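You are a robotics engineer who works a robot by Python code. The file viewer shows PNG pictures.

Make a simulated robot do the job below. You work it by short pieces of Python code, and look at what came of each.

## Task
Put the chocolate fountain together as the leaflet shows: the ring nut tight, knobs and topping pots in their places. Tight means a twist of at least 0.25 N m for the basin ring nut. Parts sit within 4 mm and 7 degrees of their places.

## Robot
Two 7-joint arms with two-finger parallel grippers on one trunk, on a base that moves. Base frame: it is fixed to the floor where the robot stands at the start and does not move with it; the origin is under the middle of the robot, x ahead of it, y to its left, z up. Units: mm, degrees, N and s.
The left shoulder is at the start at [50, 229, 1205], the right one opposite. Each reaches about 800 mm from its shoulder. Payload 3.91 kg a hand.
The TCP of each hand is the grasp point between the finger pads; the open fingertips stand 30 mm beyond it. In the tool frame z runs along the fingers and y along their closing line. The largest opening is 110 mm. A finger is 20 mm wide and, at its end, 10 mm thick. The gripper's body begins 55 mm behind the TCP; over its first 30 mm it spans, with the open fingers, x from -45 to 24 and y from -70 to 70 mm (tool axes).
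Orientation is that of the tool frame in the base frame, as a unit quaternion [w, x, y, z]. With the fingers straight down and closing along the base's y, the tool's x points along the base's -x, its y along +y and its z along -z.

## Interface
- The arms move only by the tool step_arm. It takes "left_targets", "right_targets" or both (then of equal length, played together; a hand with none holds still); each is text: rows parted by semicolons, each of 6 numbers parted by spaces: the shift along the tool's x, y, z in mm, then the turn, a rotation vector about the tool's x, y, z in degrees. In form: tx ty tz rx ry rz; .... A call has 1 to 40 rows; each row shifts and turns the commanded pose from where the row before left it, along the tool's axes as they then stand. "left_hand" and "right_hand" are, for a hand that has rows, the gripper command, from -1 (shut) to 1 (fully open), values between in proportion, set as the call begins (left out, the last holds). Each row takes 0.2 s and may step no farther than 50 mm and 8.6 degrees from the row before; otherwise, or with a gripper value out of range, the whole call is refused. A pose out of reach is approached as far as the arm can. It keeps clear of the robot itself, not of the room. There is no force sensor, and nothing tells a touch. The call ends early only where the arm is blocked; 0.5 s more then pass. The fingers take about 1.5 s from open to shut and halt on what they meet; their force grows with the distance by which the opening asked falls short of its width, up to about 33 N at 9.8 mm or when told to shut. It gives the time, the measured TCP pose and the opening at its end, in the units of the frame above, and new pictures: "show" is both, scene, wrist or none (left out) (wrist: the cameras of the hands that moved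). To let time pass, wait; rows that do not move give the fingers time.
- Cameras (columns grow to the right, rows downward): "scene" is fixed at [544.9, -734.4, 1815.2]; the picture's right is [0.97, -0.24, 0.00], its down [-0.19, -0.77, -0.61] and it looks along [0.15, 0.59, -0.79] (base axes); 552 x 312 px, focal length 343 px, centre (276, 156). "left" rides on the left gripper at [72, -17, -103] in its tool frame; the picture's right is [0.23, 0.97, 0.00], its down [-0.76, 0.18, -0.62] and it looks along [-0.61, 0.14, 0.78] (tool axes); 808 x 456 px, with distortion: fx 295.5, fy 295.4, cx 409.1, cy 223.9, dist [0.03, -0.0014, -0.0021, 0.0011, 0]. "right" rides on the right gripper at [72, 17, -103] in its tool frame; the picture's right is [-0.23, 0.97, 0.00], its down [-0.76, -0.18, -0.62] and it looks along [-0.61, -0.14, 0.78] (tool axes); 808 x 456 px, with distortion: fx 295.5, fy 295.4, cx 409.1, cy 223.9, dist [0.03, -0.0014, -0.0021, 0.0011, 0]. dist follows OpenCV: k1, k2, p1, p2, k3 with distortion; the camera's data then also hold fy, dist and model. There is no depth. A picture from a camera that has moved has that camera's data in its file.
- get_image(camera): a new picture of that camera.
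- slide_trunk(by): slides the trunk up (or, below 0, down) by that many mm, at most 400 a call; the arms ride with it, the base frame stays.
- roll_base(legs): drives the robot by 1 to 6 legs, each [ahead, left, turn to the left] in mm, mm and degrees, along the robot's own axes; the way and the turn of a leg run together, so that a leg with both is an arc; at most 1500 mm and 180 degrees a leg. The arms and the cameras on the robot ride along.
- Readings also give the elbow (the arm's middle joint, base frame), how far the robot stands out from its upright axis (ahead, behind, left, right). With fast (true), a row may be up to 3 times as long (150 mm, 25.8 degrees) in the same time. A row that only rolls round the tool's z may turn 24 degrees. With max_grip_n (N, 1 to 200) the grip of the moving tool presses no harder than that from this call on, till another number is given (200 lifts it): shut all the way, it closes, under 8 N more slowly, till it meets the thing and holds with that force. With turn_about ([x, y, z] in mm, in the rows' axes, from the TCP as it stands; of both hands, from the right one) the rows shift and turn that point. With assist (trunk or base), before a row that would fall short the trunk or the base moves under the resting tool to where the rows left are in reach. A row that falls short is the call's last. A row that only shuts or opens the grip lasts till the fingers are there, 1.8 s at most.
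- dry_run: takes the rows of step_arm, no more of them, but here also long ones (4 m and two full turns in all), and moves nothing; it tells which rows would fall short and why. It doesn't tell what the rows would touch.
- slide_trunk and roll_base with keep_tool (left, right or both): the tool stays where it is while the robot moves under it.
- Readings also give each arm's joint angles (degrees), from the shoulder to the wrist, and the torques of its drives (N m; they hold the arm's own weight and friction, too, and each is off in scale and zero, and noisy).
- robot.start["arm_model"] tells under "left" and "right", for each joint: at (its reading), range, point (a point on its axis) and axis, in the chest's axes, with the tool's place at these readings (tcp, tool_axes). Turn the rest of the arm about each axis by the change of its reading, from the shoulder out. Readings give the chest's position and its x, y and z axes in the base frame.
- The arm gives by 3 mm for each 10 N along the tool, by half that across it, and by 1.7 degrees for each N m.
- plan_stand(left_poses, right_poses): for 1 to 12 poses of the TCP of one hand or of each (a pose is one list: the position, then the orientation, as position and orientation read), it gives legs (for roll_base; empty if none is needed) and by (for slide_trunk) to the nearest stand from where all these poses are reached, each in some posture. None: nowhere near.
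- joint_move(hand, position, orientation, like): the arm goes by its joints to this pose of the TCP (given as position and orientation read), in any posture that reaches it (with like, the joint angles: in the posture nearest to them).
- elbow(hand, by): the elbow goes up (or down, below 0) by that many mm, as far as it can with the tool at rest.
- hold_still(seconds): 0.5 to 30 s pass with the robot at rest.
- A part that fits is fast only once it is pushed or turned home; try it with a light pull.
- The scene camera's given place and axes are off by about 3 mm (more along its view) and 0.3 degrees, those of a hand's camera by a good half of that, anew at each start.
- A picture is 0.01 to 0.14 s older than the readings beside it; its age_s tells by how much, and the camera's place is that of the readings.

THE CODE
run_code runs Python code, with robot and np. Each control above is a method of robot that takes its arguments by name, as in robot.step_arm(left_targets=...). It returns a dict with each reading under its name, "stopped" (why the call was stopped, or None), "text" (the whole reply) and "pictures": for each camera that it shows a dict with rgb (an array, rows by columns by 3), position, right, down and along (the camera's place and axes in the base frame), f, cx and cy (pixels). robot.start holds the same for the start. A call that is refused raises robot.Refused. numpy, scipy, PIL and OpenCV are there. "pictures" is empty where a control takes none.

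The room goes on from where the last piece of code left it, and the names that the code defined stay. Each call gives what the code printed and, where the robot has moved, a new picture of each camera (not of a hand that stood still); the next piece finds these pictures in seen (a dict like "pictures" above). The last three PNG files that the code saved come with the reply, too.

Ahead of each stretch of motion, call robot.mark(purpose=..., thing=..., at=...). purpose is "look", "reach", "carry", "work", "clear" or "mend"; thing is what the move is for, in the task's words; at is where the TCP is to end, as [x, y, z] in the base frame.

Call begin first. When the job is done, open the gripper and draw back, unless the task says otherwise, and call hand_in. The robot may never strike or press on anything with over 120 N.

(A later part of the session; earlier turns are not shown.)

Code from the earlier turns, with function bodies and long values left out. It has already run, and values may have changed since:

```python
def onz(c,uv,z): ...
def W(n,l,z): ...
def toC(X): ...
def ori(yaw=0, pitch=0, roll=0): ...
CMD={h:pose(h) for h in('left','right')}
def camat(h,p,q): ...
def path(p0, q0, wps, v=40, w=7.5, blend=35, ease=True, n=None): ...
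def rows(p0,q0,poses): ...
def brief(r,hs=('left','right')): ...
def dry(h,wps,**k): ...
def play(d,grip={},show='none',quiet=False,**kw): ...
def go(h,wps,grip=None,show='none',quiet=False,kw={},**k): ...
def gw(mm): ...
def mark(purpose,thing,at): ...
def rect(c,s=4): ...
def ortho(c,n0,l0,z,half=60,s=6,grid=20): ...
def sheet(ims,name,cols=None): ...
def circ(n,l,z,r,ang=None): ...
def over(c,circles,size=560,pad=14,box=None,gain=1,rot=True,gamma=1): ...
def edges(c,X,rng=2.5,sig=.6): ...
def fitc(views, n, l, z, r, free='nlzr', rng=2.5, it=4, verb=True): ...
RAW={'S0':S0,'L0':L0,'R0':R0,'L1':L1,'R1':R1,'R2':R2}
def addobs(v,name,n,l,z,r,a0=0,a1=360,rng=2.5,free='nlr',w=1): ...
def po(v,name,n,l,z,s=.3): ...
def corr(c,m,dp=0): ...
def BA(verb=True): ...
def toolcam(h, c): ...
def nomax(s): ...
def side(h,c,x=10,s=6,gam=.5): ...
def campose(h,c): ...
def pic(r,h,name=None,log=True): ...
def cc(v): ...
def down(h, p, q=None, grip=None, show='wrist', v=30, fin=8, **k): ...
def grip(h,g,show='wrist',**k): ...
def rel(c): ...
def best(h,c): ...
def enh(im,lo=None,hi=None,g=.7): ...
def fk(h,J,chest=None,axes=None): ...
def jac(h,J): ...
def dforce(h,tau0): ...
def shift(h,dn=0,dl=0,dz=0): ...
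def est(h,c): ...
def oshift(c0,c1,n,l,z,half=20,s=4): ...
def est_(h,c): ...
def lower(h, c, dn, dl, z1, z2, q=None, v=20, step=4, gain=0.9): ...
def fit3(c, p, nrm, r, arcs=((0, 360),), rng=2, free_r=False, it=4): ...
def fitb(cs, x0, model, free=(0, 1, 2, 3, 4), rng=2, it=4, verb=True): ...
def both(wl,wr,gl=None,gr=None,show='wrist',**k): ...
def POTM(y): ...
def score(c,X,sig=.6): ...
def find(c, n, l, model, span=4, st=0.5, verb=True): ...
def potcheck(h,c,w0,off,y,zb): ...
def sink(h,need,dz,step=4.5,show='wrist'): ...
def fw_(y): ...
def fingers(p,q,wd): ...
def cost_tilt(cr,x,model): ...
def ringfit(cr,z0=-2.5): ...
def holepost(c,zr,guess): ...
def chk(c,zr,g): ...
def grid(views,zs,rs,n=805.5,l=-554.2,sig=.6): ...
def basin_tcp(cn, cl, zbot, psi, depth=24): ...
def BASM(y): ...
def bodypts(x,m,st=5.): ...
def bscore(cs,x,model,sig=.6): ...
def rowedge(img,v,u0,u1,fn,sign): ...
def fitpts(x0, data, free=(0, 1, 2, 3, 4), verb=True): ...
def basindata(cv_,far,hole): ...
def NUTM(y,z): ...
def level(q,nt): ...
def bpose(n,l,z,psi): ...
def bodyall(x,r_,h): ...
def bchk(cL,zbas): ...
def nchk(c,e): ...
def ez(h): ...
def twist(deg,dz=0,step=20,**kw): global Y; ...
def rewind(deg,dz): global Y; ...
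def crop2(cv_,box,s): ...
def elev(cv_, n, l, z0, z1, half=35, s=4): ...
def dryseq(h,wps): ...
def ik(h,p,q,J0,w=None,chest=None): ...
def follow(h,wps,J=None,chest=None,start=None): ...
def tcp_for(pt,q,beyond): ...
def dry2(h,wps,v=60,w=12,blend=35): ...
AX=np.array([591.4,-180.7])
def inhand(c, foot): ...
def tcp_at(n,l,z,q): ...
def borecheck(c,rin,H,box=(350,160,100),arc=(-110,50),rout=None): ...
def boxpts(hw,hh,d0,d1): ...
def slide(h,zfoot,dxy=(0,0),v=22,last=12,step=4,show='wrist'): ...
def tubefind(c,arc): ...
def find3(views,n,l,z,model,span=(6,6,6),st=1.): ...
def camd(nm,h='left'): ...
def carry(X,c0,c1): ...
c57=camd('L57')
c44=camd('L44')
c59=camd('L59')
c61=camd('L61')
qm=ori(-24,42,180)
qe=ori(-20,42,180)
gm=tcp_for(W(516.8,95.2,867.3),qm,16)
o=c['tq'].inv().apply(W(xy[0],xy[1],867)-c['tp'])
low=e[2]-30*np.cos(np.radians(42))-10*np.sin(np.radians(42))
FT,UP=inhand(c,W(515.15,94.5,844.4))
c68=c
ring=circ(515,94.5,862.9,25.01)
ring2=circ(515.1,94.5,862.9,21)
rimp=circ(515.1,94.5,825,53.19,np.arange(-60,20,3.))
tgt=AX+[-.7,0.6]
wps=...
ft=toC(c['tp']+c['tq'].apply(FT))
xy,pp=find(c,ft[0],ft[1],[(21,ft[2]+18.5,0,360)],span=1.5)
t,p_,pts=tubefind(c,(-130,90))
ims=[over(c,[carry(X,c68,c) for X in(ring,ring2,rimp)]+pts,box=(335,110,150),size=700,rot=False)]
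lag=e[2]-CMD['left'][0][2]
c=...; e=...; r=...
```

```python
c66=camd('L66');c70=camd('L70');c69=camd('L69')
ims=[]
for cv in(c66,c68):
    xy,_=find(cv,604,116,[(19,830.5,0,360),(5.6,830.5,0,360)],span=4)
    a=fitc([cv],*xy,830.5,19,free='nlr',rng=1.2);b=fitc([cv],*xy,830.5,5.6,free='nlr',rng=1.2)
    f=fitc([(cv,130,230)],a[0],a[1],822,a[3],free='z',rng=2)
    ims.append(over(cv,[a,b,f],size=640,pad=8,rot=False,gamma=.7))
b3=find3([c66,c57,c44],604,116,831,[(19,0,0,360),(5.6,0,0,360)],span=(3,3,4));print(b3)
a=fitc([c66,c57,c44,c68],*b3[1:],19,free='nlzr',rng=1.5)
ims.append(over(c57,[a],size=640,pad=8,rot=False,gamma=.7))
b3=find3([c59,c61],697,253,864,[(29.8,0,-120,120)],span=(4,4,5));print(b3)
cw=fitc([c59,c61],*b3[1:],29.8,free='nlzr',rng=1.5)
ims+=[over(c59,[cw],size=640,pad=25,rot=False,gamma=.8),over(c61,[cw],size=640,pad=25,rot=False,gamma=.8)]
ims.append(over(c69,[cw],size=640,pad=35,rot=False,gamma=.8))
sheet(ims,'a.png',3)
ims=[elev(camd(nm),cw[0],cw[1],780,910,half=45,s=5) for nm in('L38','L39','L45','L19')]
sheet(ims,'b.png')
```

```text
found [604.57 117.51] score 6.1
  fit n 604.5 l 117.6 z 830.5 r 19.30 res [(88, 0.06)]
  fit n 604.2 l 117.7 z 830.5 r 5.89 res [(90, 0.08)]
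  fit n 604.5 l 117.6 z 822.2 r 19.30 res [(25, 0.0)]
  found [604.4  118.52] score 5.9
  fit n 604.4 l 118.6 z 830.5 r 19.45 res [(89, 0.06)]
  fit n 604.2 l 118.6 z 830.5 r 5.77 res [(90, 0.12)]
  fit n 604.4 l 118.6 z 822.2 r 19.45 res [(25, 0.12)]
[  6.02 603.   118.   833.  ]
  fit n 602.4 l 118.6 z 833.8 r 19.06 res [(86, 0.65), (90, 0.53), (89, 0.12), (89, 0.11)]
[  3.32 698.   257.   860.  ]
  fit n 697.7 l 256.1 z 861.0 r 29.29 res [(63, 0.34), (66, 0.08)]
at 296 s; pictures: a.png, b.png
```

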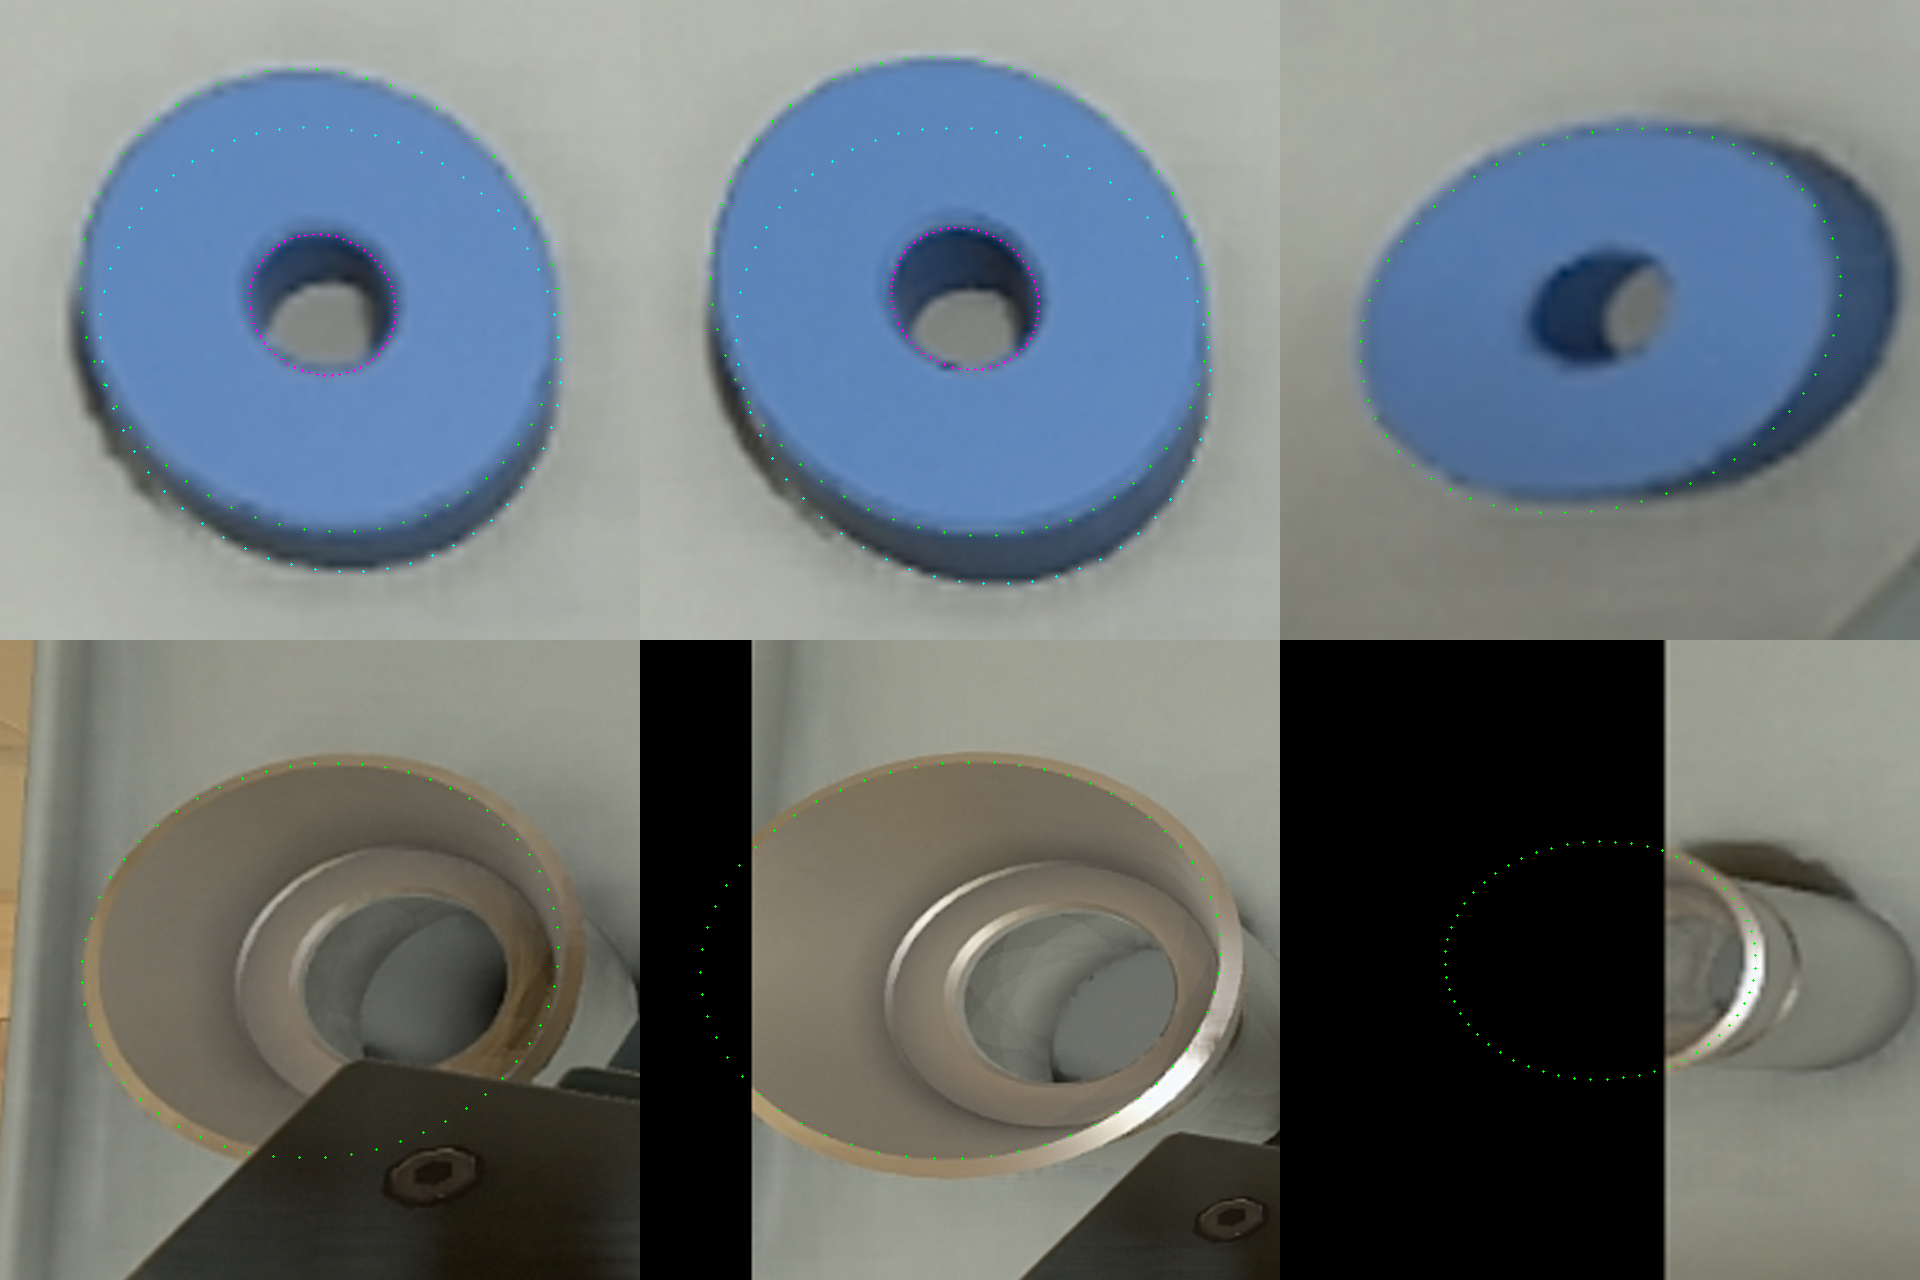

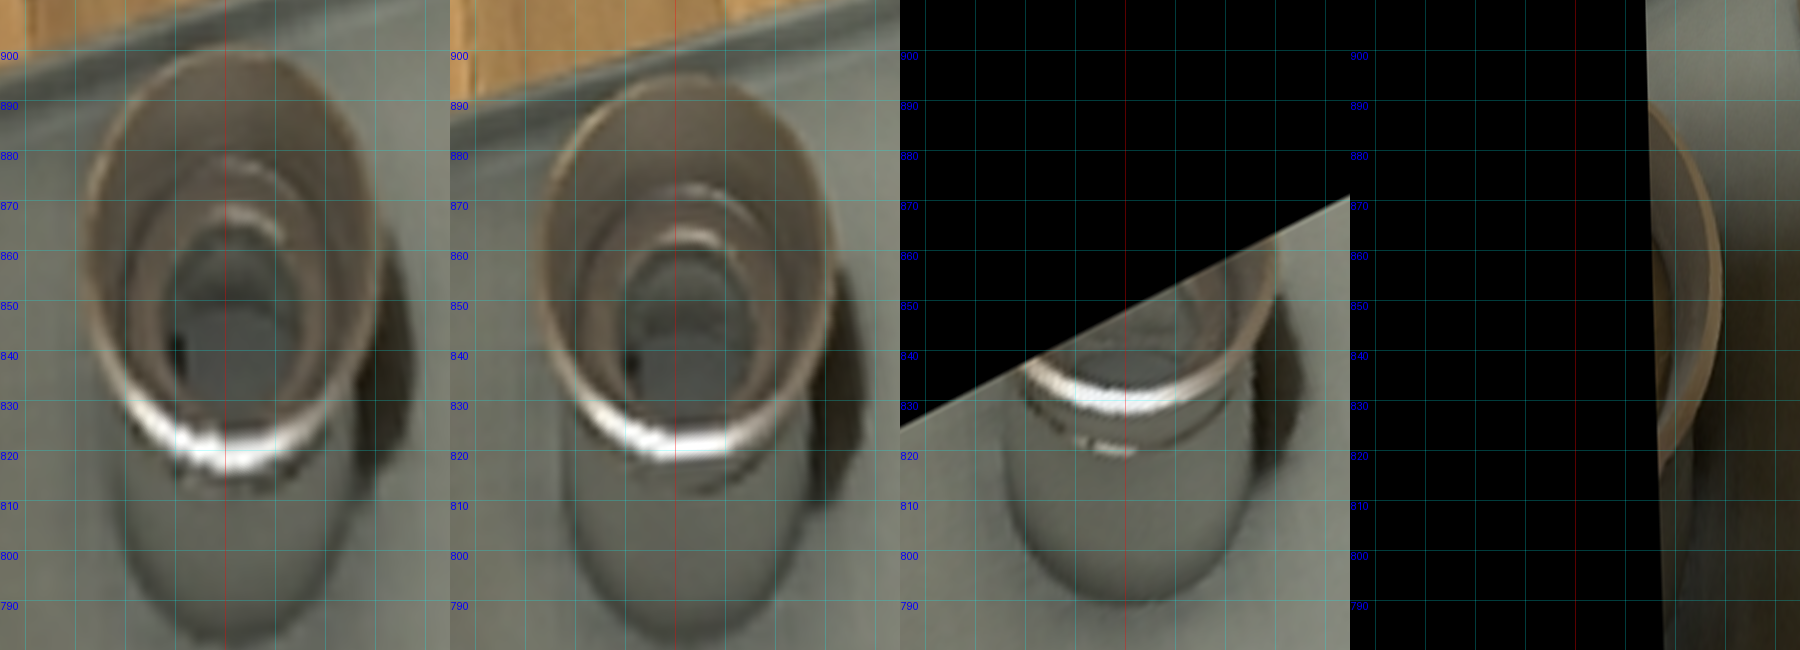

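```python
p0,q0=CMD['left']
qm=ori(-15,30,180);gm=tcp_for(W(604.2,118,840.2),qm,16.7);qe=ori(-20,30,180);print(toC(gm))
wl=[(p0+W(0,0,14)-q0.apply([0,0,66]),q0),(W(578,-45,1165),ori(-18,38,180)),(W(592,110,1000),qm),(gm+W(0,0,36),qm)]
dry2('left',wl+[(gm,qm),(gm+W(0,0,80),qm),(W(600,50,1100),qm),(W(590,-80,1195),qe),(W(583,-177,1195),qe),(W(583,-177,1150),qe)])
mark('clear','small tier',wl[0][0])
play({'left':[(p0+W(0,0.2,4.5),q0)]},quiet=True)
r=grip('left',gw(66),show='wrist',quiet=True);c=pic(r,'left','L71',log=False)
t,p_,pts=tubefind(c,(0,360))
f=fitc([c],*t,1123.5,19.5,free='nlz',rng=1.2);f=fitc([(c,90,220)],*t,1098,25.0,free='nlz',rng=1.5)
mark('reach','blue bearing',gm)
r=go('left',wl,grip=gw(56),show='both',v=38)
c=pic(r,'left','L72',log=False);e=est('left',c)
xy,pp=find(c,604.2,118,[(19.3,830.5,0,360),(5.8,830.5,0,360)],span=4)
sheet([over(c,pp,size=800,pad=60,rot=False,gamma=.8)],'a.png')
```

```text
[596.13 120.16 854.66]
19 every row is in reach
left cam-derived C [ 581.08 -177.1  1114.14] err [ 0.04 -0.67  0.27] rot [-0.09 -0.14  0.48]
tube [ 591.46 -181.4 ] pin [ 592.63 -181.86]
  fit n 591.6 l -181.5 z 1122.9 r 19.50 res [(90, 0.08)]
  fit n 590.8 l -180.6 z 1101.5 r 25.00 res [(32, 0.1)]
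left C [593.84 121.16 889.4 ] err [-2.3   0.99 -1.26] rot [-0.22  0.02  0.23] grip 56.3 J [87.7, 68.0, -118.5, 118.3, 44.9, -44.4, -120.2]
t 300.8 chest [ 133.41 -140.7  1205.  ] stopped None
left cam-derived C [594.37 121.48 890.96] err [-1.76  1.32  0.3 ] rot [-0.27 -0.02  0.25]
est [593.69 121.01 889.45] err [-2.45  0.85 -1.21] fk-cam [-1.52 -1.09 -2.96]
  found [602.67 117.6 ] score 5.1
at 301 s; pictures: scene, left, a.png
```

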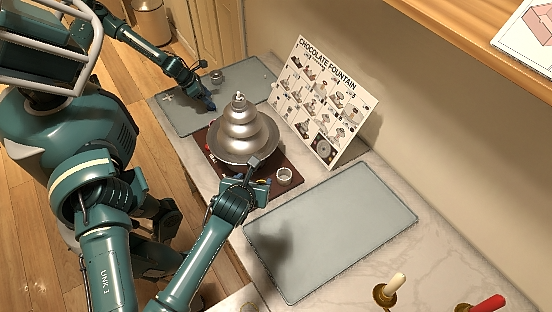

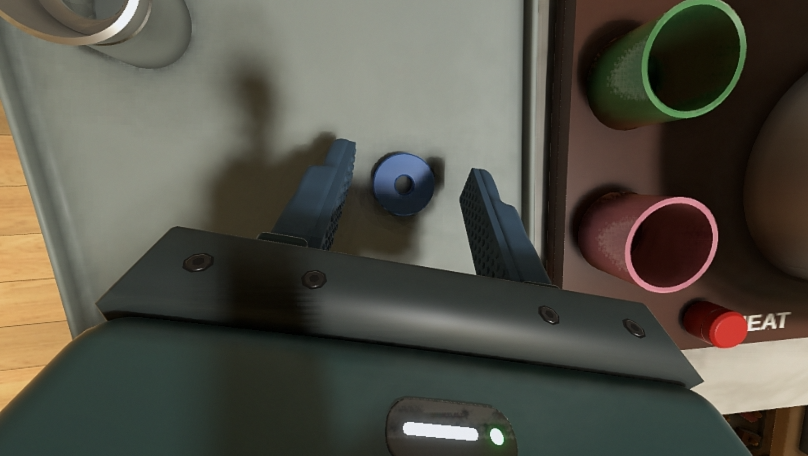

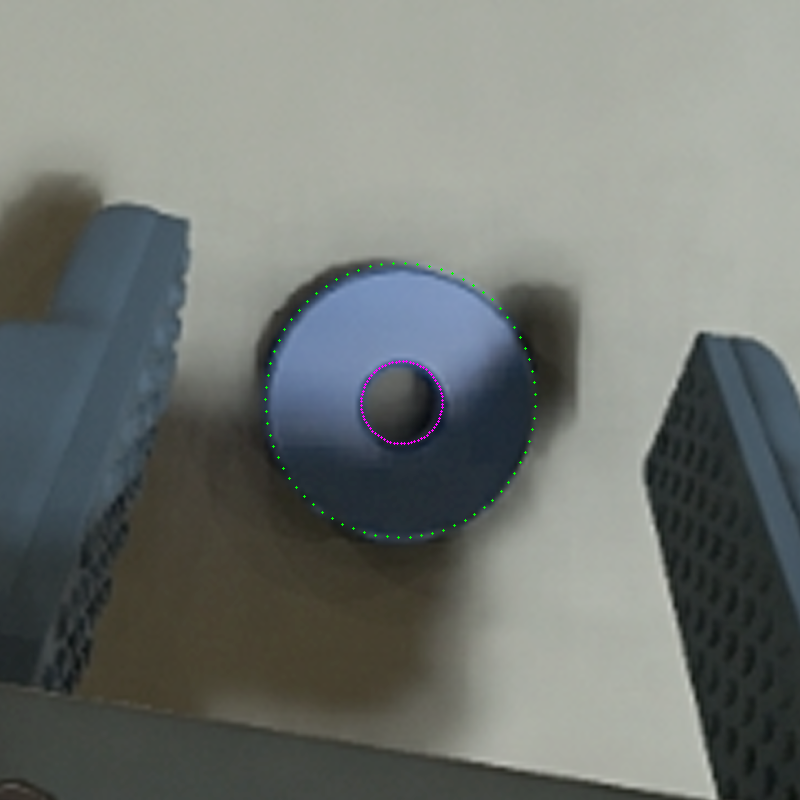

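```python
gm=W(595.6,119.3,855.5)
r=down('left',gm,qm,grip=gw(52),show='wrist')
c=pic(r,'left','L73',log=False);e=est('left',c)
xy,pp=find(c,602.6,117.6,[(19.3,830.5,0,360),(5.8,830.5,0,360)],span=3)
o=c['tq'].inv().apply(W(xy[0],xy[1],840)-c['tp']);print('axis point in tool',o,'rel',xy-toC(c['tp'])[:2],'lowest',e[2]-31)
f=fitc([c],*xy,830.5,19.3,free='nlz',rng=1.5)
sheet([over(c,pp,size=800,pad=50,rot=False,gamma=.7)],'a.png')
```

```text
left C [592.73 118.58 855.6 ] err [-2.87 -0.72  0.1 ] rot [-0.22  0.02  0.23] grip 52.1 J [82.2, 65.0, -118.5, 114.6, 38.6, -41.5, -115.4]
t 301.6 chest [ 133.41 -140.7  1205.  ] stopped None
left cam-derived C [594.13 119.28 856.93] err [-1.47 -0.02  1.43] rot [-0.15 -0.01  0.24]
est [593.45 118.48 855.54] err [-2.15 -0.82  0.04] fk-cam [-0.63 -1.7  -2.85]
  found [601.52 118.3 ] score 5.5
axis point in tool [-2.07 -0.97 18.36] rel [ 7.39 -0.98] lowest 824.5376325689294
  fit n 601.5 l 118.3 z 829.1 r 19.30 res [(90, 0.13)]
at 302 s; pictures: scene, left, a.png
```

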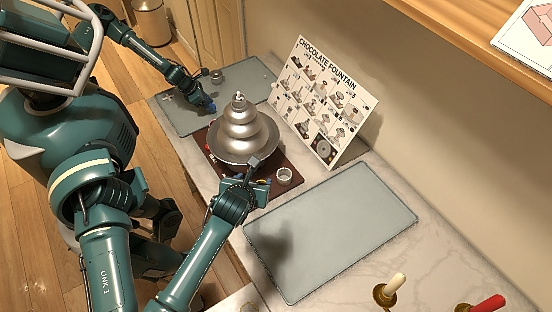

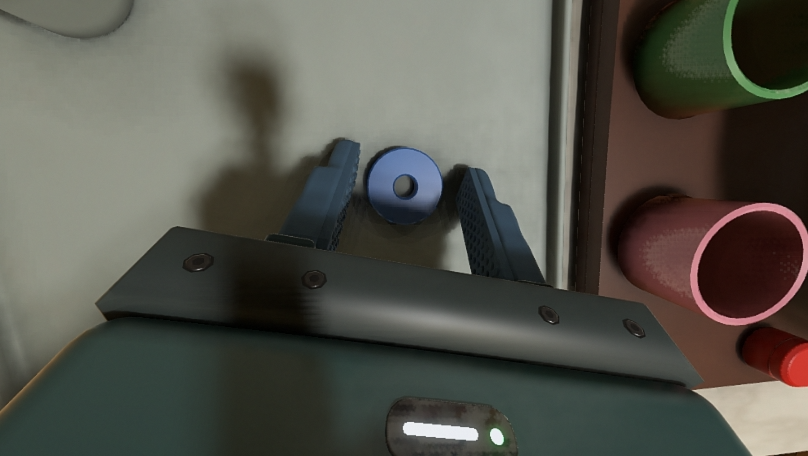

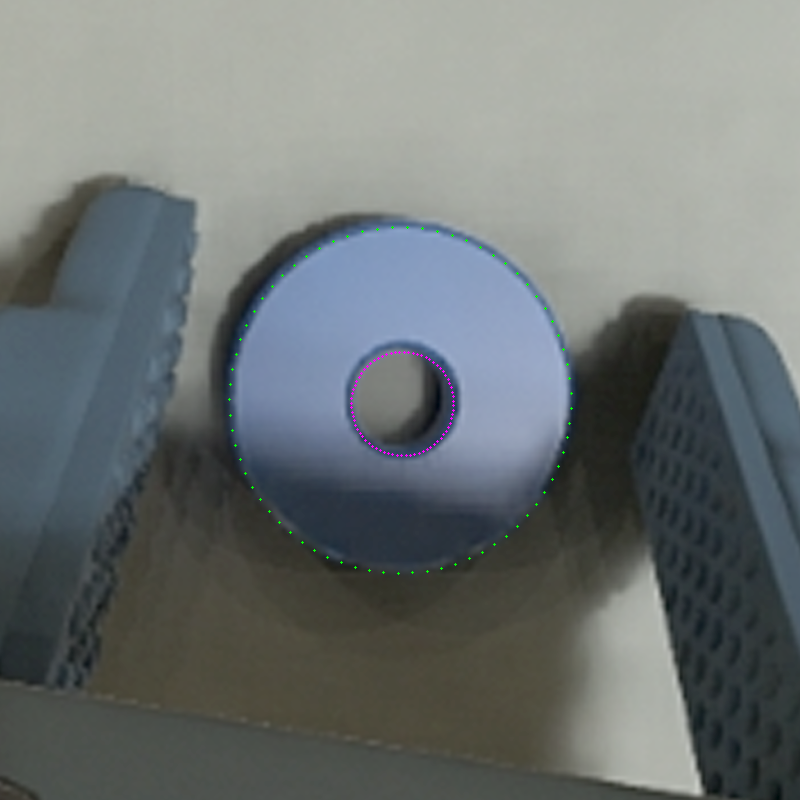

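```python
play({'left':[(shift('left',0,0.3,-1.6),qm)]},quiet=True)
r=grip('left',-1,show='wrist');c=pic(r,'left','L74',log=False);e=est('left',c);print('lowest',e[2]-31)
xy,pp=find(c,601.5,118,[(19.3,830.5,0,360),(5.8,830.5,0,360)],span=2.5)
f1=fitc([c],*xy,830.5,19.3,free='nlr',rng=1.2);f2=fitc([c],*xy,830.5,5.8,free='nlr',rng=1.2);f3=fitc([(c,-170,-10)],*xy,822,5.4,free='nlr',rng=1.2)
print('rel',xy-toC(c['tp'])[:2])
sheet([over(c,[f1,f2,f3],size=900,pad=18,rot=False,gamma=.7)],'a.png')
```

```text
left C [592.74 117.09 855.  ] err [-2.86 -2.51  1.1 ] rot [-0.01 -0.16  0.18] grip 36.3 J [81.9, 65.0, -118.5, 114.7, 37.9, -41.6, -114.9]
t 303.2 chest [ 133.28 -140.76 1205.  ] stopped None
left cam-derived C [593.58 118.43 855.38] err [-2.02 -1.17  1.48] rot [-0.05 -0.14  0.12]
est [592.91 117.72 854.4 ] err [-2.69 -1.88  0.5 ] fk-cam [-1.17 -0.79 -2.54]
lowest 823.4022391783196
  found [600.98 115.38] score 5.4
  fit n 600.9 l 115.5 z 830.5 r 19.18 res [(82, 0.23)]
  fit n 601.2 l 115.8 z 830.5 r 6.49 res [(90, 0.05)]
  fit n 601.3 l 115.9 z 822.0 r 5.67 res [(40, 0.15)]
rel [ 7.39 -3.05]
at 303 s; pictures: scene, left, a.png
```

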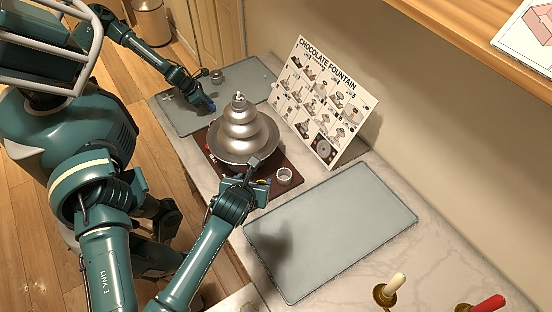

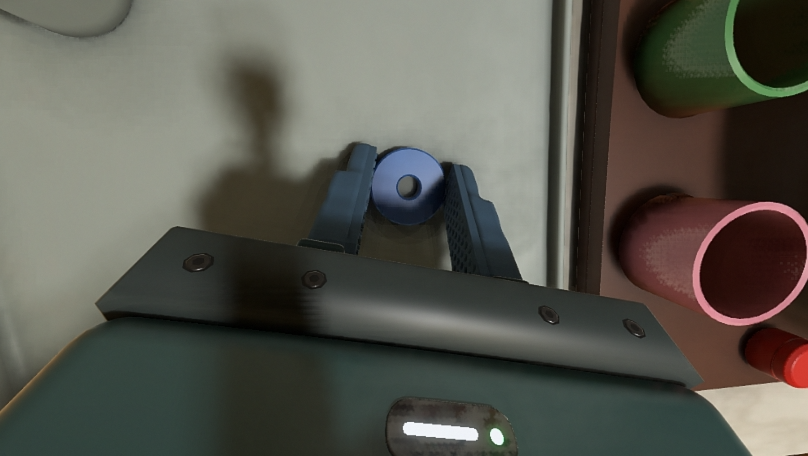

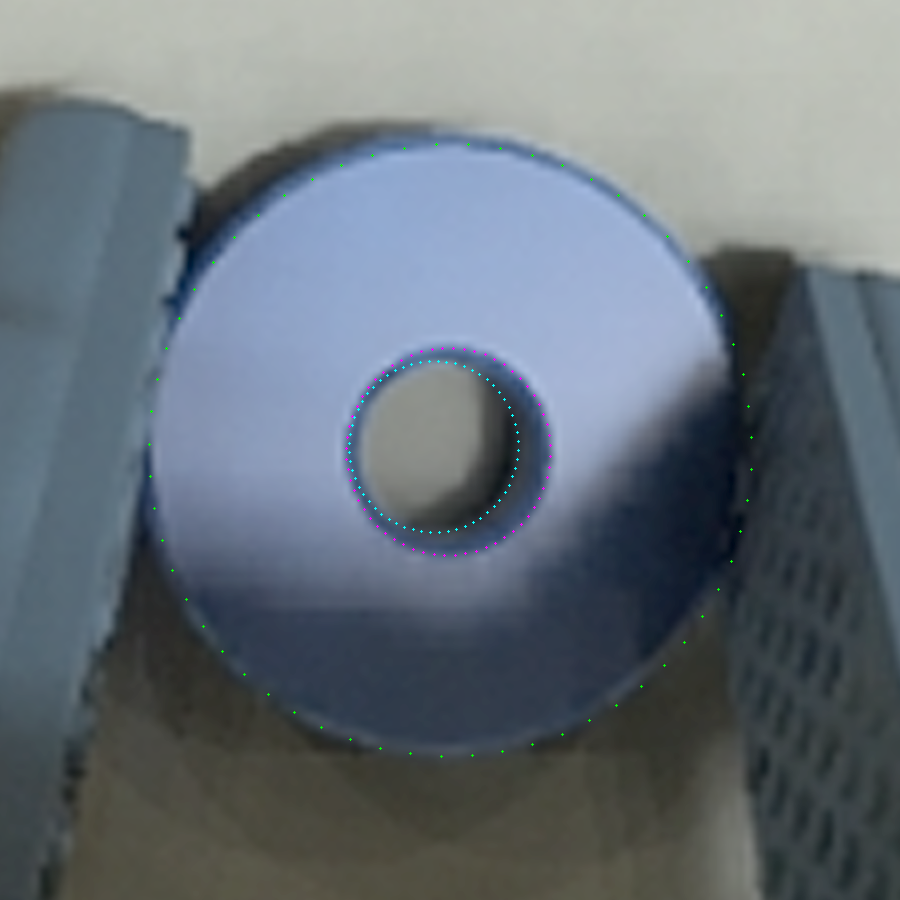

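```python
FT,UP=inhand(c,W(601.25,115.85,822));c74=c
ring=circ(601.2,115.8,830.5,19.0);ring2=circ(601.2,115.8,830.5,6.49);rimp=circ(601.3,115.9,822,5.67)
tgt=np.array([591.6,-180.0])
wps=[(gm+W(0,0,90),qm),(W(600,45,1110),qm),(tcp_at(595,-90,1168,qe),qe),(tcp_at(*tgt,1168,qe),qe),(tcp_at(*tgt,1146.5,qe),qe)]
dry2('left',wps+[(tcp_at(*AX,1120,qe),qe)])
mark('carry','blue bearing',tcp_at(*tgt,1124,qe))
r=go('left',wps,show='wrist',v=34)
c=pic(r,'left','L75',log=False);e=est('left',c)
ft=toC(c['tp']+c['tq'].apply(FT));print('foot',ft)
sheet([over(c,[carry(X,c74,c) for X in(ring,ring2,rimp)],box=(358,135,100),size=900,rot=False),over(c,[],box=(388,167,40),size=900,rot=False)],'a.png')
```

```text
10 every row is in reach
left C [ 585.1  -176.68 1178.5 ] err [ 0.82  0.1  -1.4 ] rot [-0.4  -0.26  0.23] grip 36.3 J [119.9, 18.8, -96.7, 105.3, 89.5, -75.1, -108.1]
t 307.1 chest [ 133.14 -141.45 1206.2 ] stopped None
left cam-derived C [ 584.95 -175.66 1179.11] err [ 0.67  1.12 -0.79] rot [-0.24 -0.17  0.44]
est [ 584.77 -177.05 1178.71] err [ 0.5  -0.26 -1.19] fk-cam [-0.68 -3.13 -0.58]
foot [ 592.4  -178.96 1145.74]
at 307 s; pictures: scene, left, a.png
```

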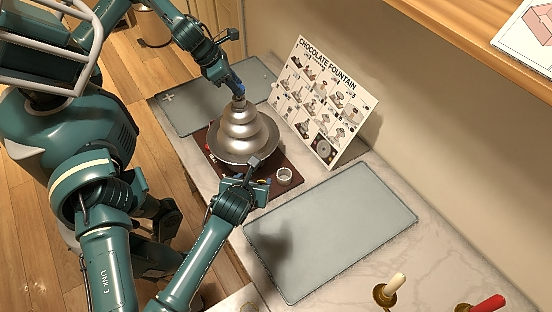

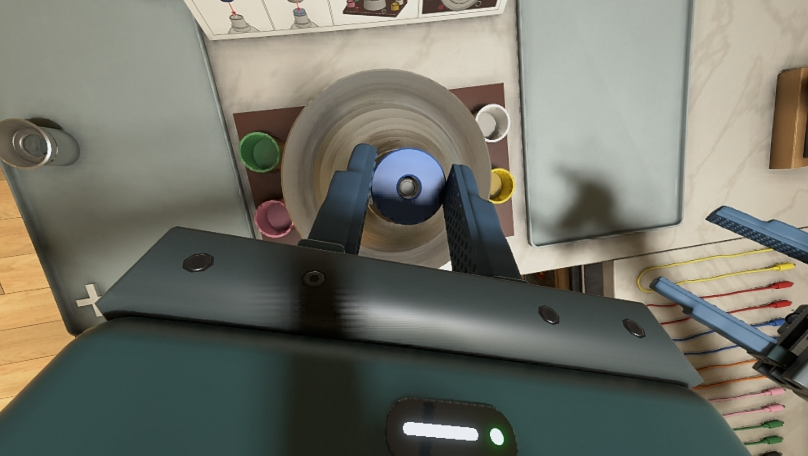

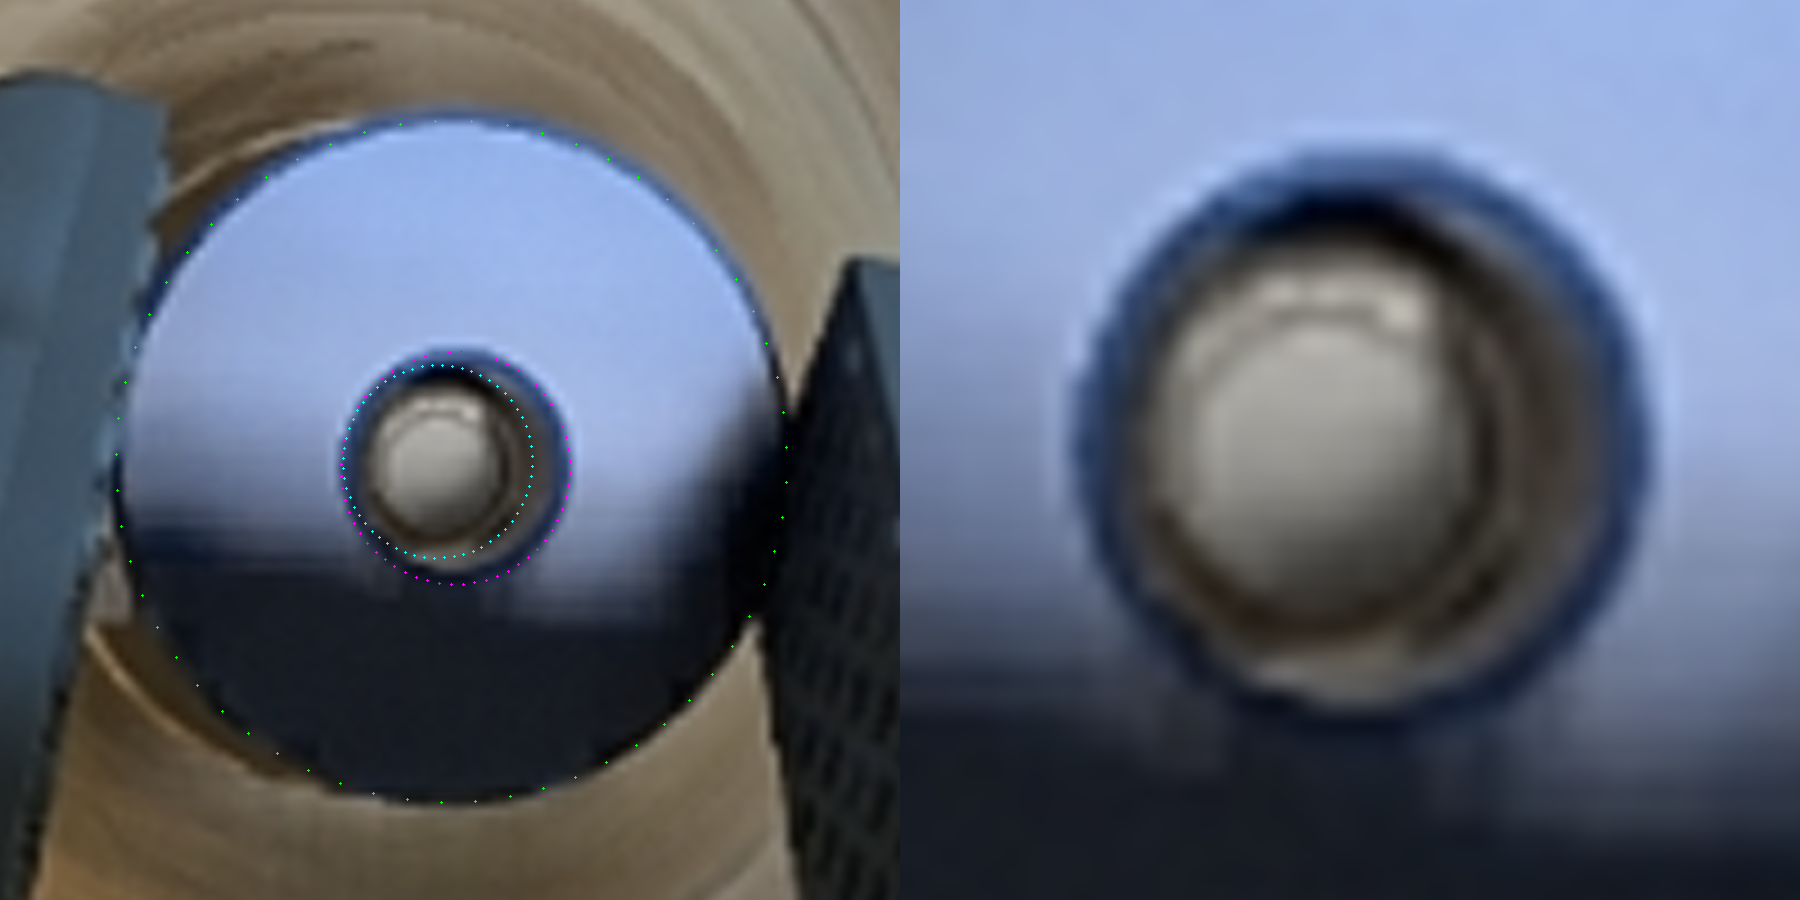

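```python
p1,pp1=find(c,592.3,-179.5,[(3.6,1140.5,0,360),(4.8,1139.3,0,360)],span=1.6,st=.2)
h1,pp2=find(c,ft[0],ft[1],[(6.49,ft[2]+8.5,0,360)],span=1)
print('need',p1-h1)
cl,pp3=find(c,591.5,-180,[(25.7,1098,30,75),(25.7,1098,105,160)],span=2.5)
sheet([over(c,pp1+pp2,box=(388,167,40),size=800,rot=False),over(c,pp3,box=(358,135,100),size=800,rot=False)],'a.png')
```

```text
found [ 593.51 -179.25] score 6.7
  found [ 592.37 -179.  ] score 7.1
need [ 1.14 -0.25]
  found [ 590.47 -180.  ] score 4.8
at 307 s; pictures: a.png
```

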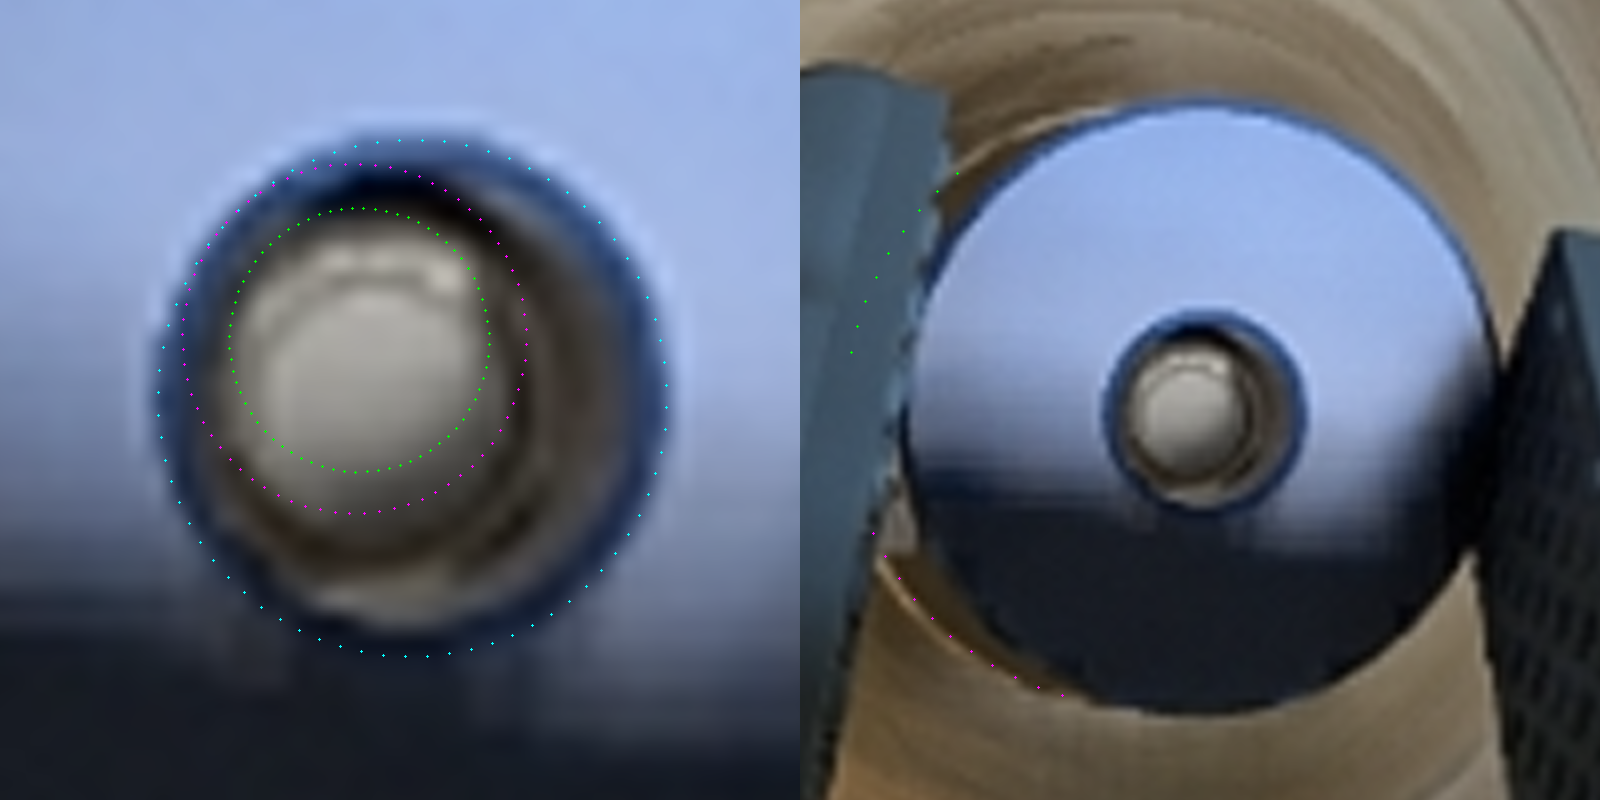

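```python
pc=toC(onz(c,(388+372/20,167+392/20),1140.5));print(pc,'need',pc[:2]-h1)
sheet([over(c,[(pc[0],pc[1],1140.5,3.2),(pc[0],pc[1],1139.5,4.8),(h1[0],h1[1],ft[2],5.67)],box=(388,167,40),size=800,rot=False)],'a.png')
```

```text
[ 592.06 -179.41 1140.5 ] need [-0.31 -0.41]
at 307 s; pictures: a.png
```

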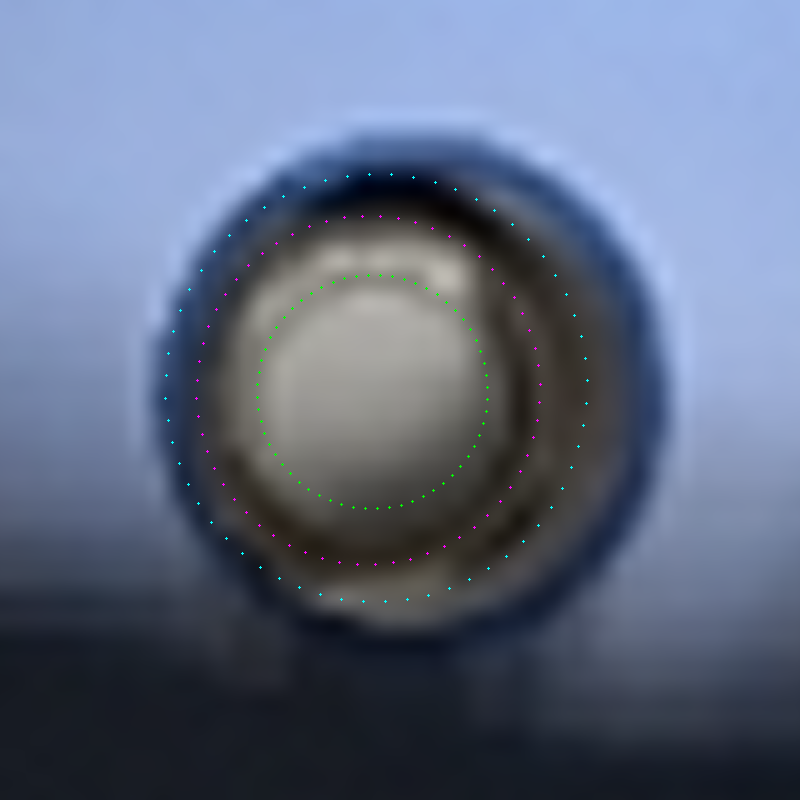

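```python
c,e=sink('left',(-.3,-.4),11.5,step=3.5)
ft=toC(c['tp']+c['tq'].apply(FT));print('foot',ft)
sheet([over(c,[carry(X,c74,c) for X in(ring,ring2)],box=(358,135,100),size=800,rot=False),over(c,[],box=(388,167,40),size=800,rot=False)],'a.png')
```

```text
left C [ 585.75 -177.86 1167.5 ] err [ 1.77 -0.68 -0.9 ] rot [-0.21  0.05  0.37] grip 36.3 J [119.0, 18.7, -97.5, 106.2, 88.1, -74.4, -107.0]
t 308.5 chest [ 133.24 -141.49 1206.2 ] stopped None
left cam-derived C [ 585.84 -177.94 1168.29] err [ 1.87 -0.76 -0.11] rot [-0.19 -0.19  0.37]
est [ 585.17 -178.31 1167.69] err [ 1.2  -1.12 -0.71] fk-cam [-1.93 -1.18 -1.01]
hand pushes: F [-1.11 -0.62 -0.8 ] M [ 0.1  -0.43  0.23]
foot [ 593.3  -181.22 1134.93]
at 308 s; pictures: scene, left, a.png
```

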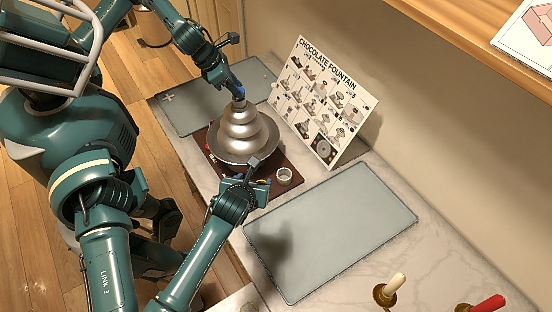

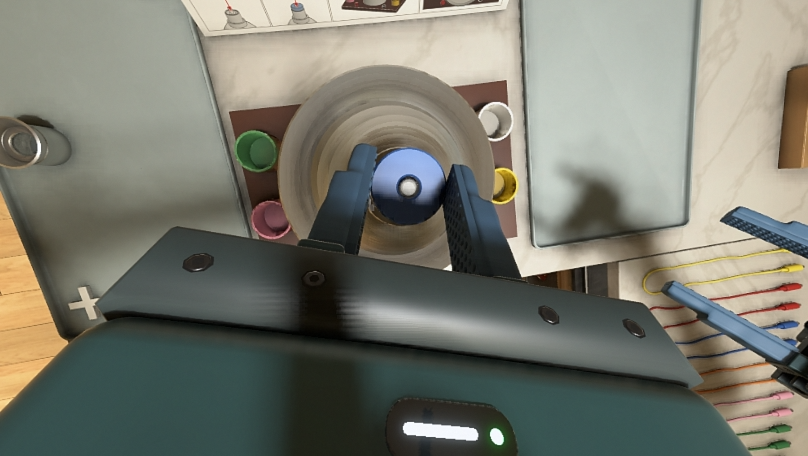

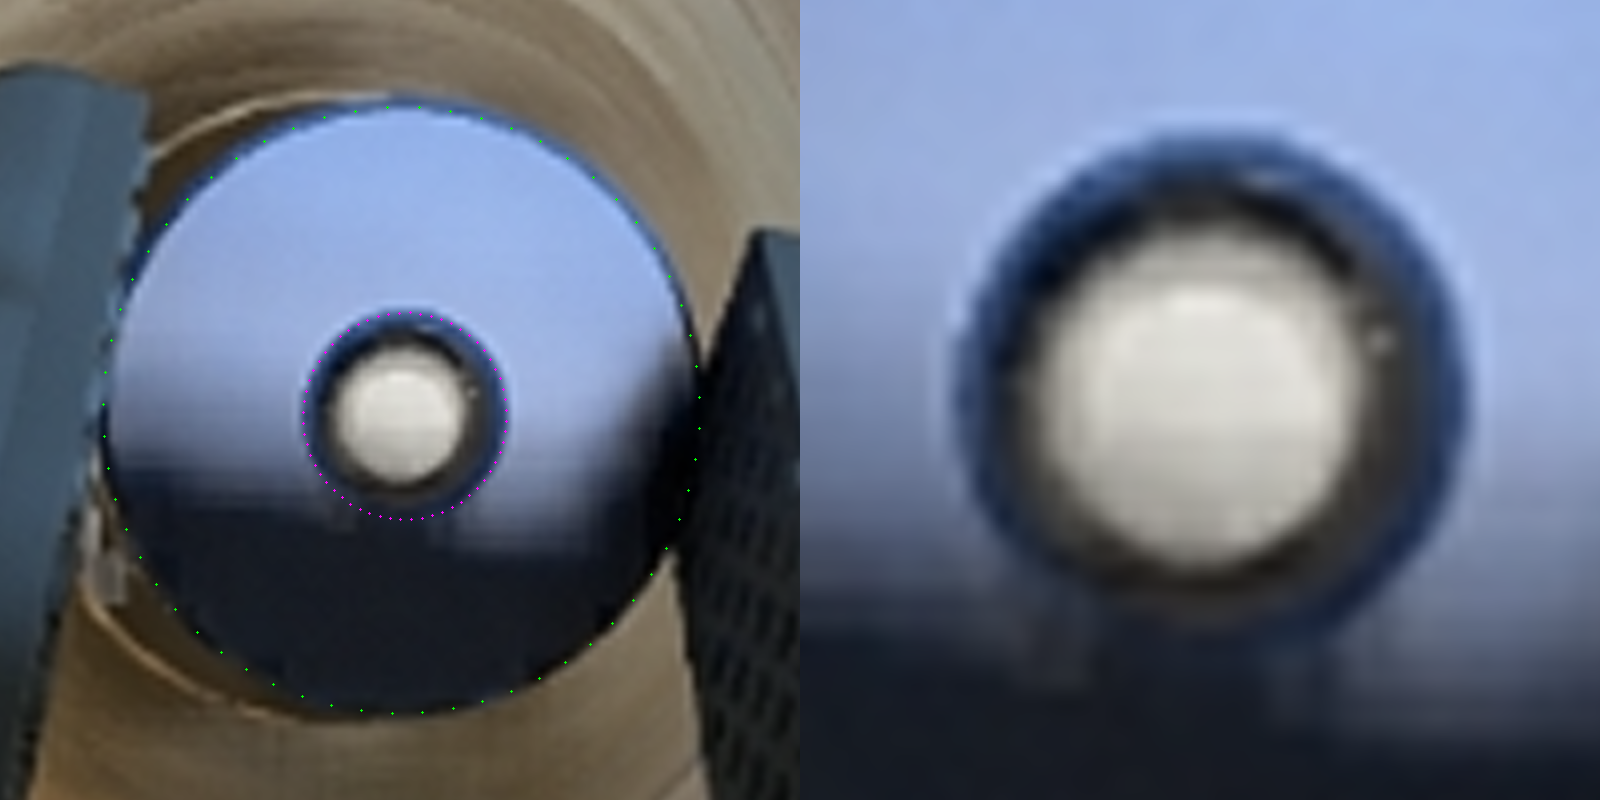

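```python
c,e=sink('left',(-.2,.2),15.5,step=3.5)
ft=toC(e+c['tq'].apply(FT));print('foot',ft)
sheet([over(c,[carry(X,c74,c) for X in(ring,ring2)],box=(358,135,100),size=800,rot=False)],'a.png')
```

```text
left C [ 584.25 -178.51 1156.1 ] err [ 0.48 -1.52  3.2 ] rot [-0.39 -0.38  0.48] grip 36.3 J [118.8, 18.7, -99.2, 107.1, 86.9, -72.7, -105.6]
t 309.9 chest [ 133.55 -139.37 1205.4 ] stopped None
left cam-derived C [ 585.33 -176.78 1155.47] err [1.56 0.21 2.58] rot [-0.4  -0.43  0.37]
est [ 584.93 -177.28 1155.78] err [ 1.15 -0.3   2.88] fk-cam [-0.14  0.21  0.29]
hand pushes: F [-0.24 -2.14 -5.89] M [ 0.12 -0.1   0.03]
foot [ 592.52 -180.68 1122.46]
at 310 s; pictures: scene, left, a.png
```

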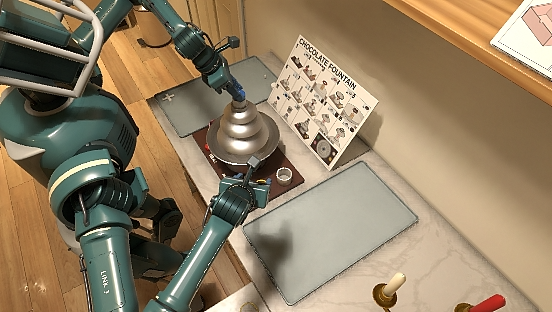

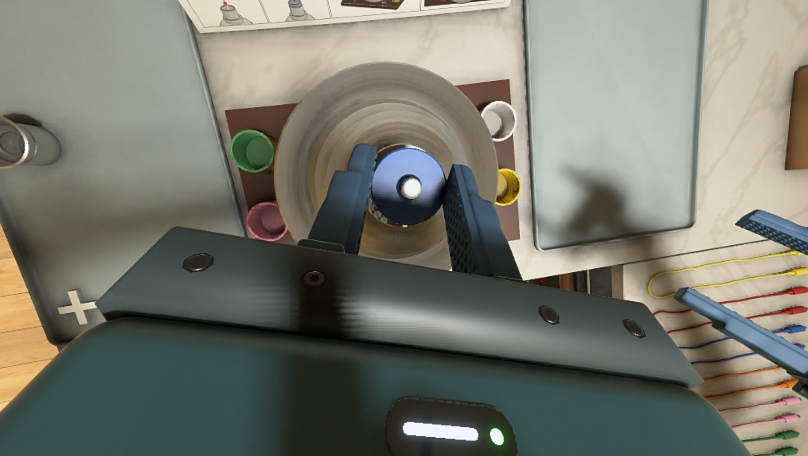

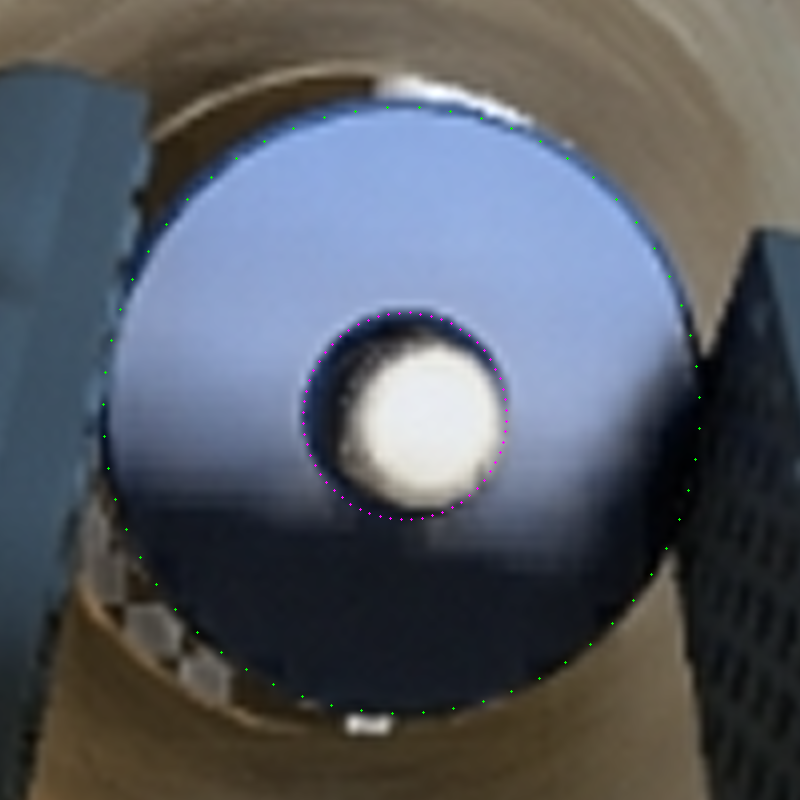

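```python
p0,q0=CMD['left']
qm=ori(-8,34,180);gm=tcp_for(W(697,253,862),qm,14);qe2=ori(-20,34,180);print(toC(gm))
wl=[(p0+W(-8,3,50),q0),(W(610,-40,1180),ori(-16,32,180)),(W(680,225,1010),qm),(gm+W(0,0,45),qm)]
dry2('left',wl+[(gm,qm),(gm+W(0,0,80),qm),(W(625,70,1130),qm),(W(590,-80,1210),qe2),(W(583,-177,1210),qe2),(W(583,-177,1150),qe2)])
mark('clear','blue bearing',wl[0][0])
play({'left':[(p0+W(0,0,2.5),q0)]},quiet=True)
r=grip('left',gw(76),show='wrist',quiet=True);c=pic(r,'left','L76',log=False);c76=c
b1,pp1=find(c,592.5,-180.7,[(19.2,1131,0,360),(6.49,1131,0,360)],span=2)
b2,pp2=find(c,591.5,-180.5,[(25.3,1100,-10,190)],span=2.5)
ims=[over(c,pp1+pp2,box=(348,125,120),size=800,rot=False)]
mark('reach','crown',gm)
r=go('left',wl,show='both',v=38)
c=pic(r,'left','L77',log=False);e=est('left',c)
xy,pp=find(c,697,253,[(30.2,862,0,360),(28.4,862,0,360)],span=6)
ims.append(over(c,pp,size=800,pad=40,rot=False,gamma=.8));sheet(ims,'a.png')
```

```text
[689.25 254.09 873.61]
22 every row is in reach
left cam-derived C [ 583.62 -177.84 1155.14] err [-0.15 -0.86 -0.26] rot [-0.11  0.05  0.44]
  found [ 590.91 -180.79] score 6.5
  found [ 591.53 -180.85] score 5.5
left C [689.16 255.25 918.3 ] err [-0.09  1.16 -0.31] rot [ 0.03 -0.    0.19] grip 76.2 J [92.3, 71.0, -116.9, 93.1, 72.1, -33.6, -151.1]
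t 315.6 chest [ 134.64 -140.49 1205.6 ] stopped None
left cam-derived C [689.34 256.98 918.34] err [ 0.09  2.89 -0.27] rot [ 0.03 -0.03  0.17]
est [689.37 255.78 918.29] err [ 0.13  1.69 -0.31] fk-cam [ 0.29 -1.86 -0.1 ]
  found [695.92 251.37] score 4.5
at 316 s; pictures: scene, left, a.png
```

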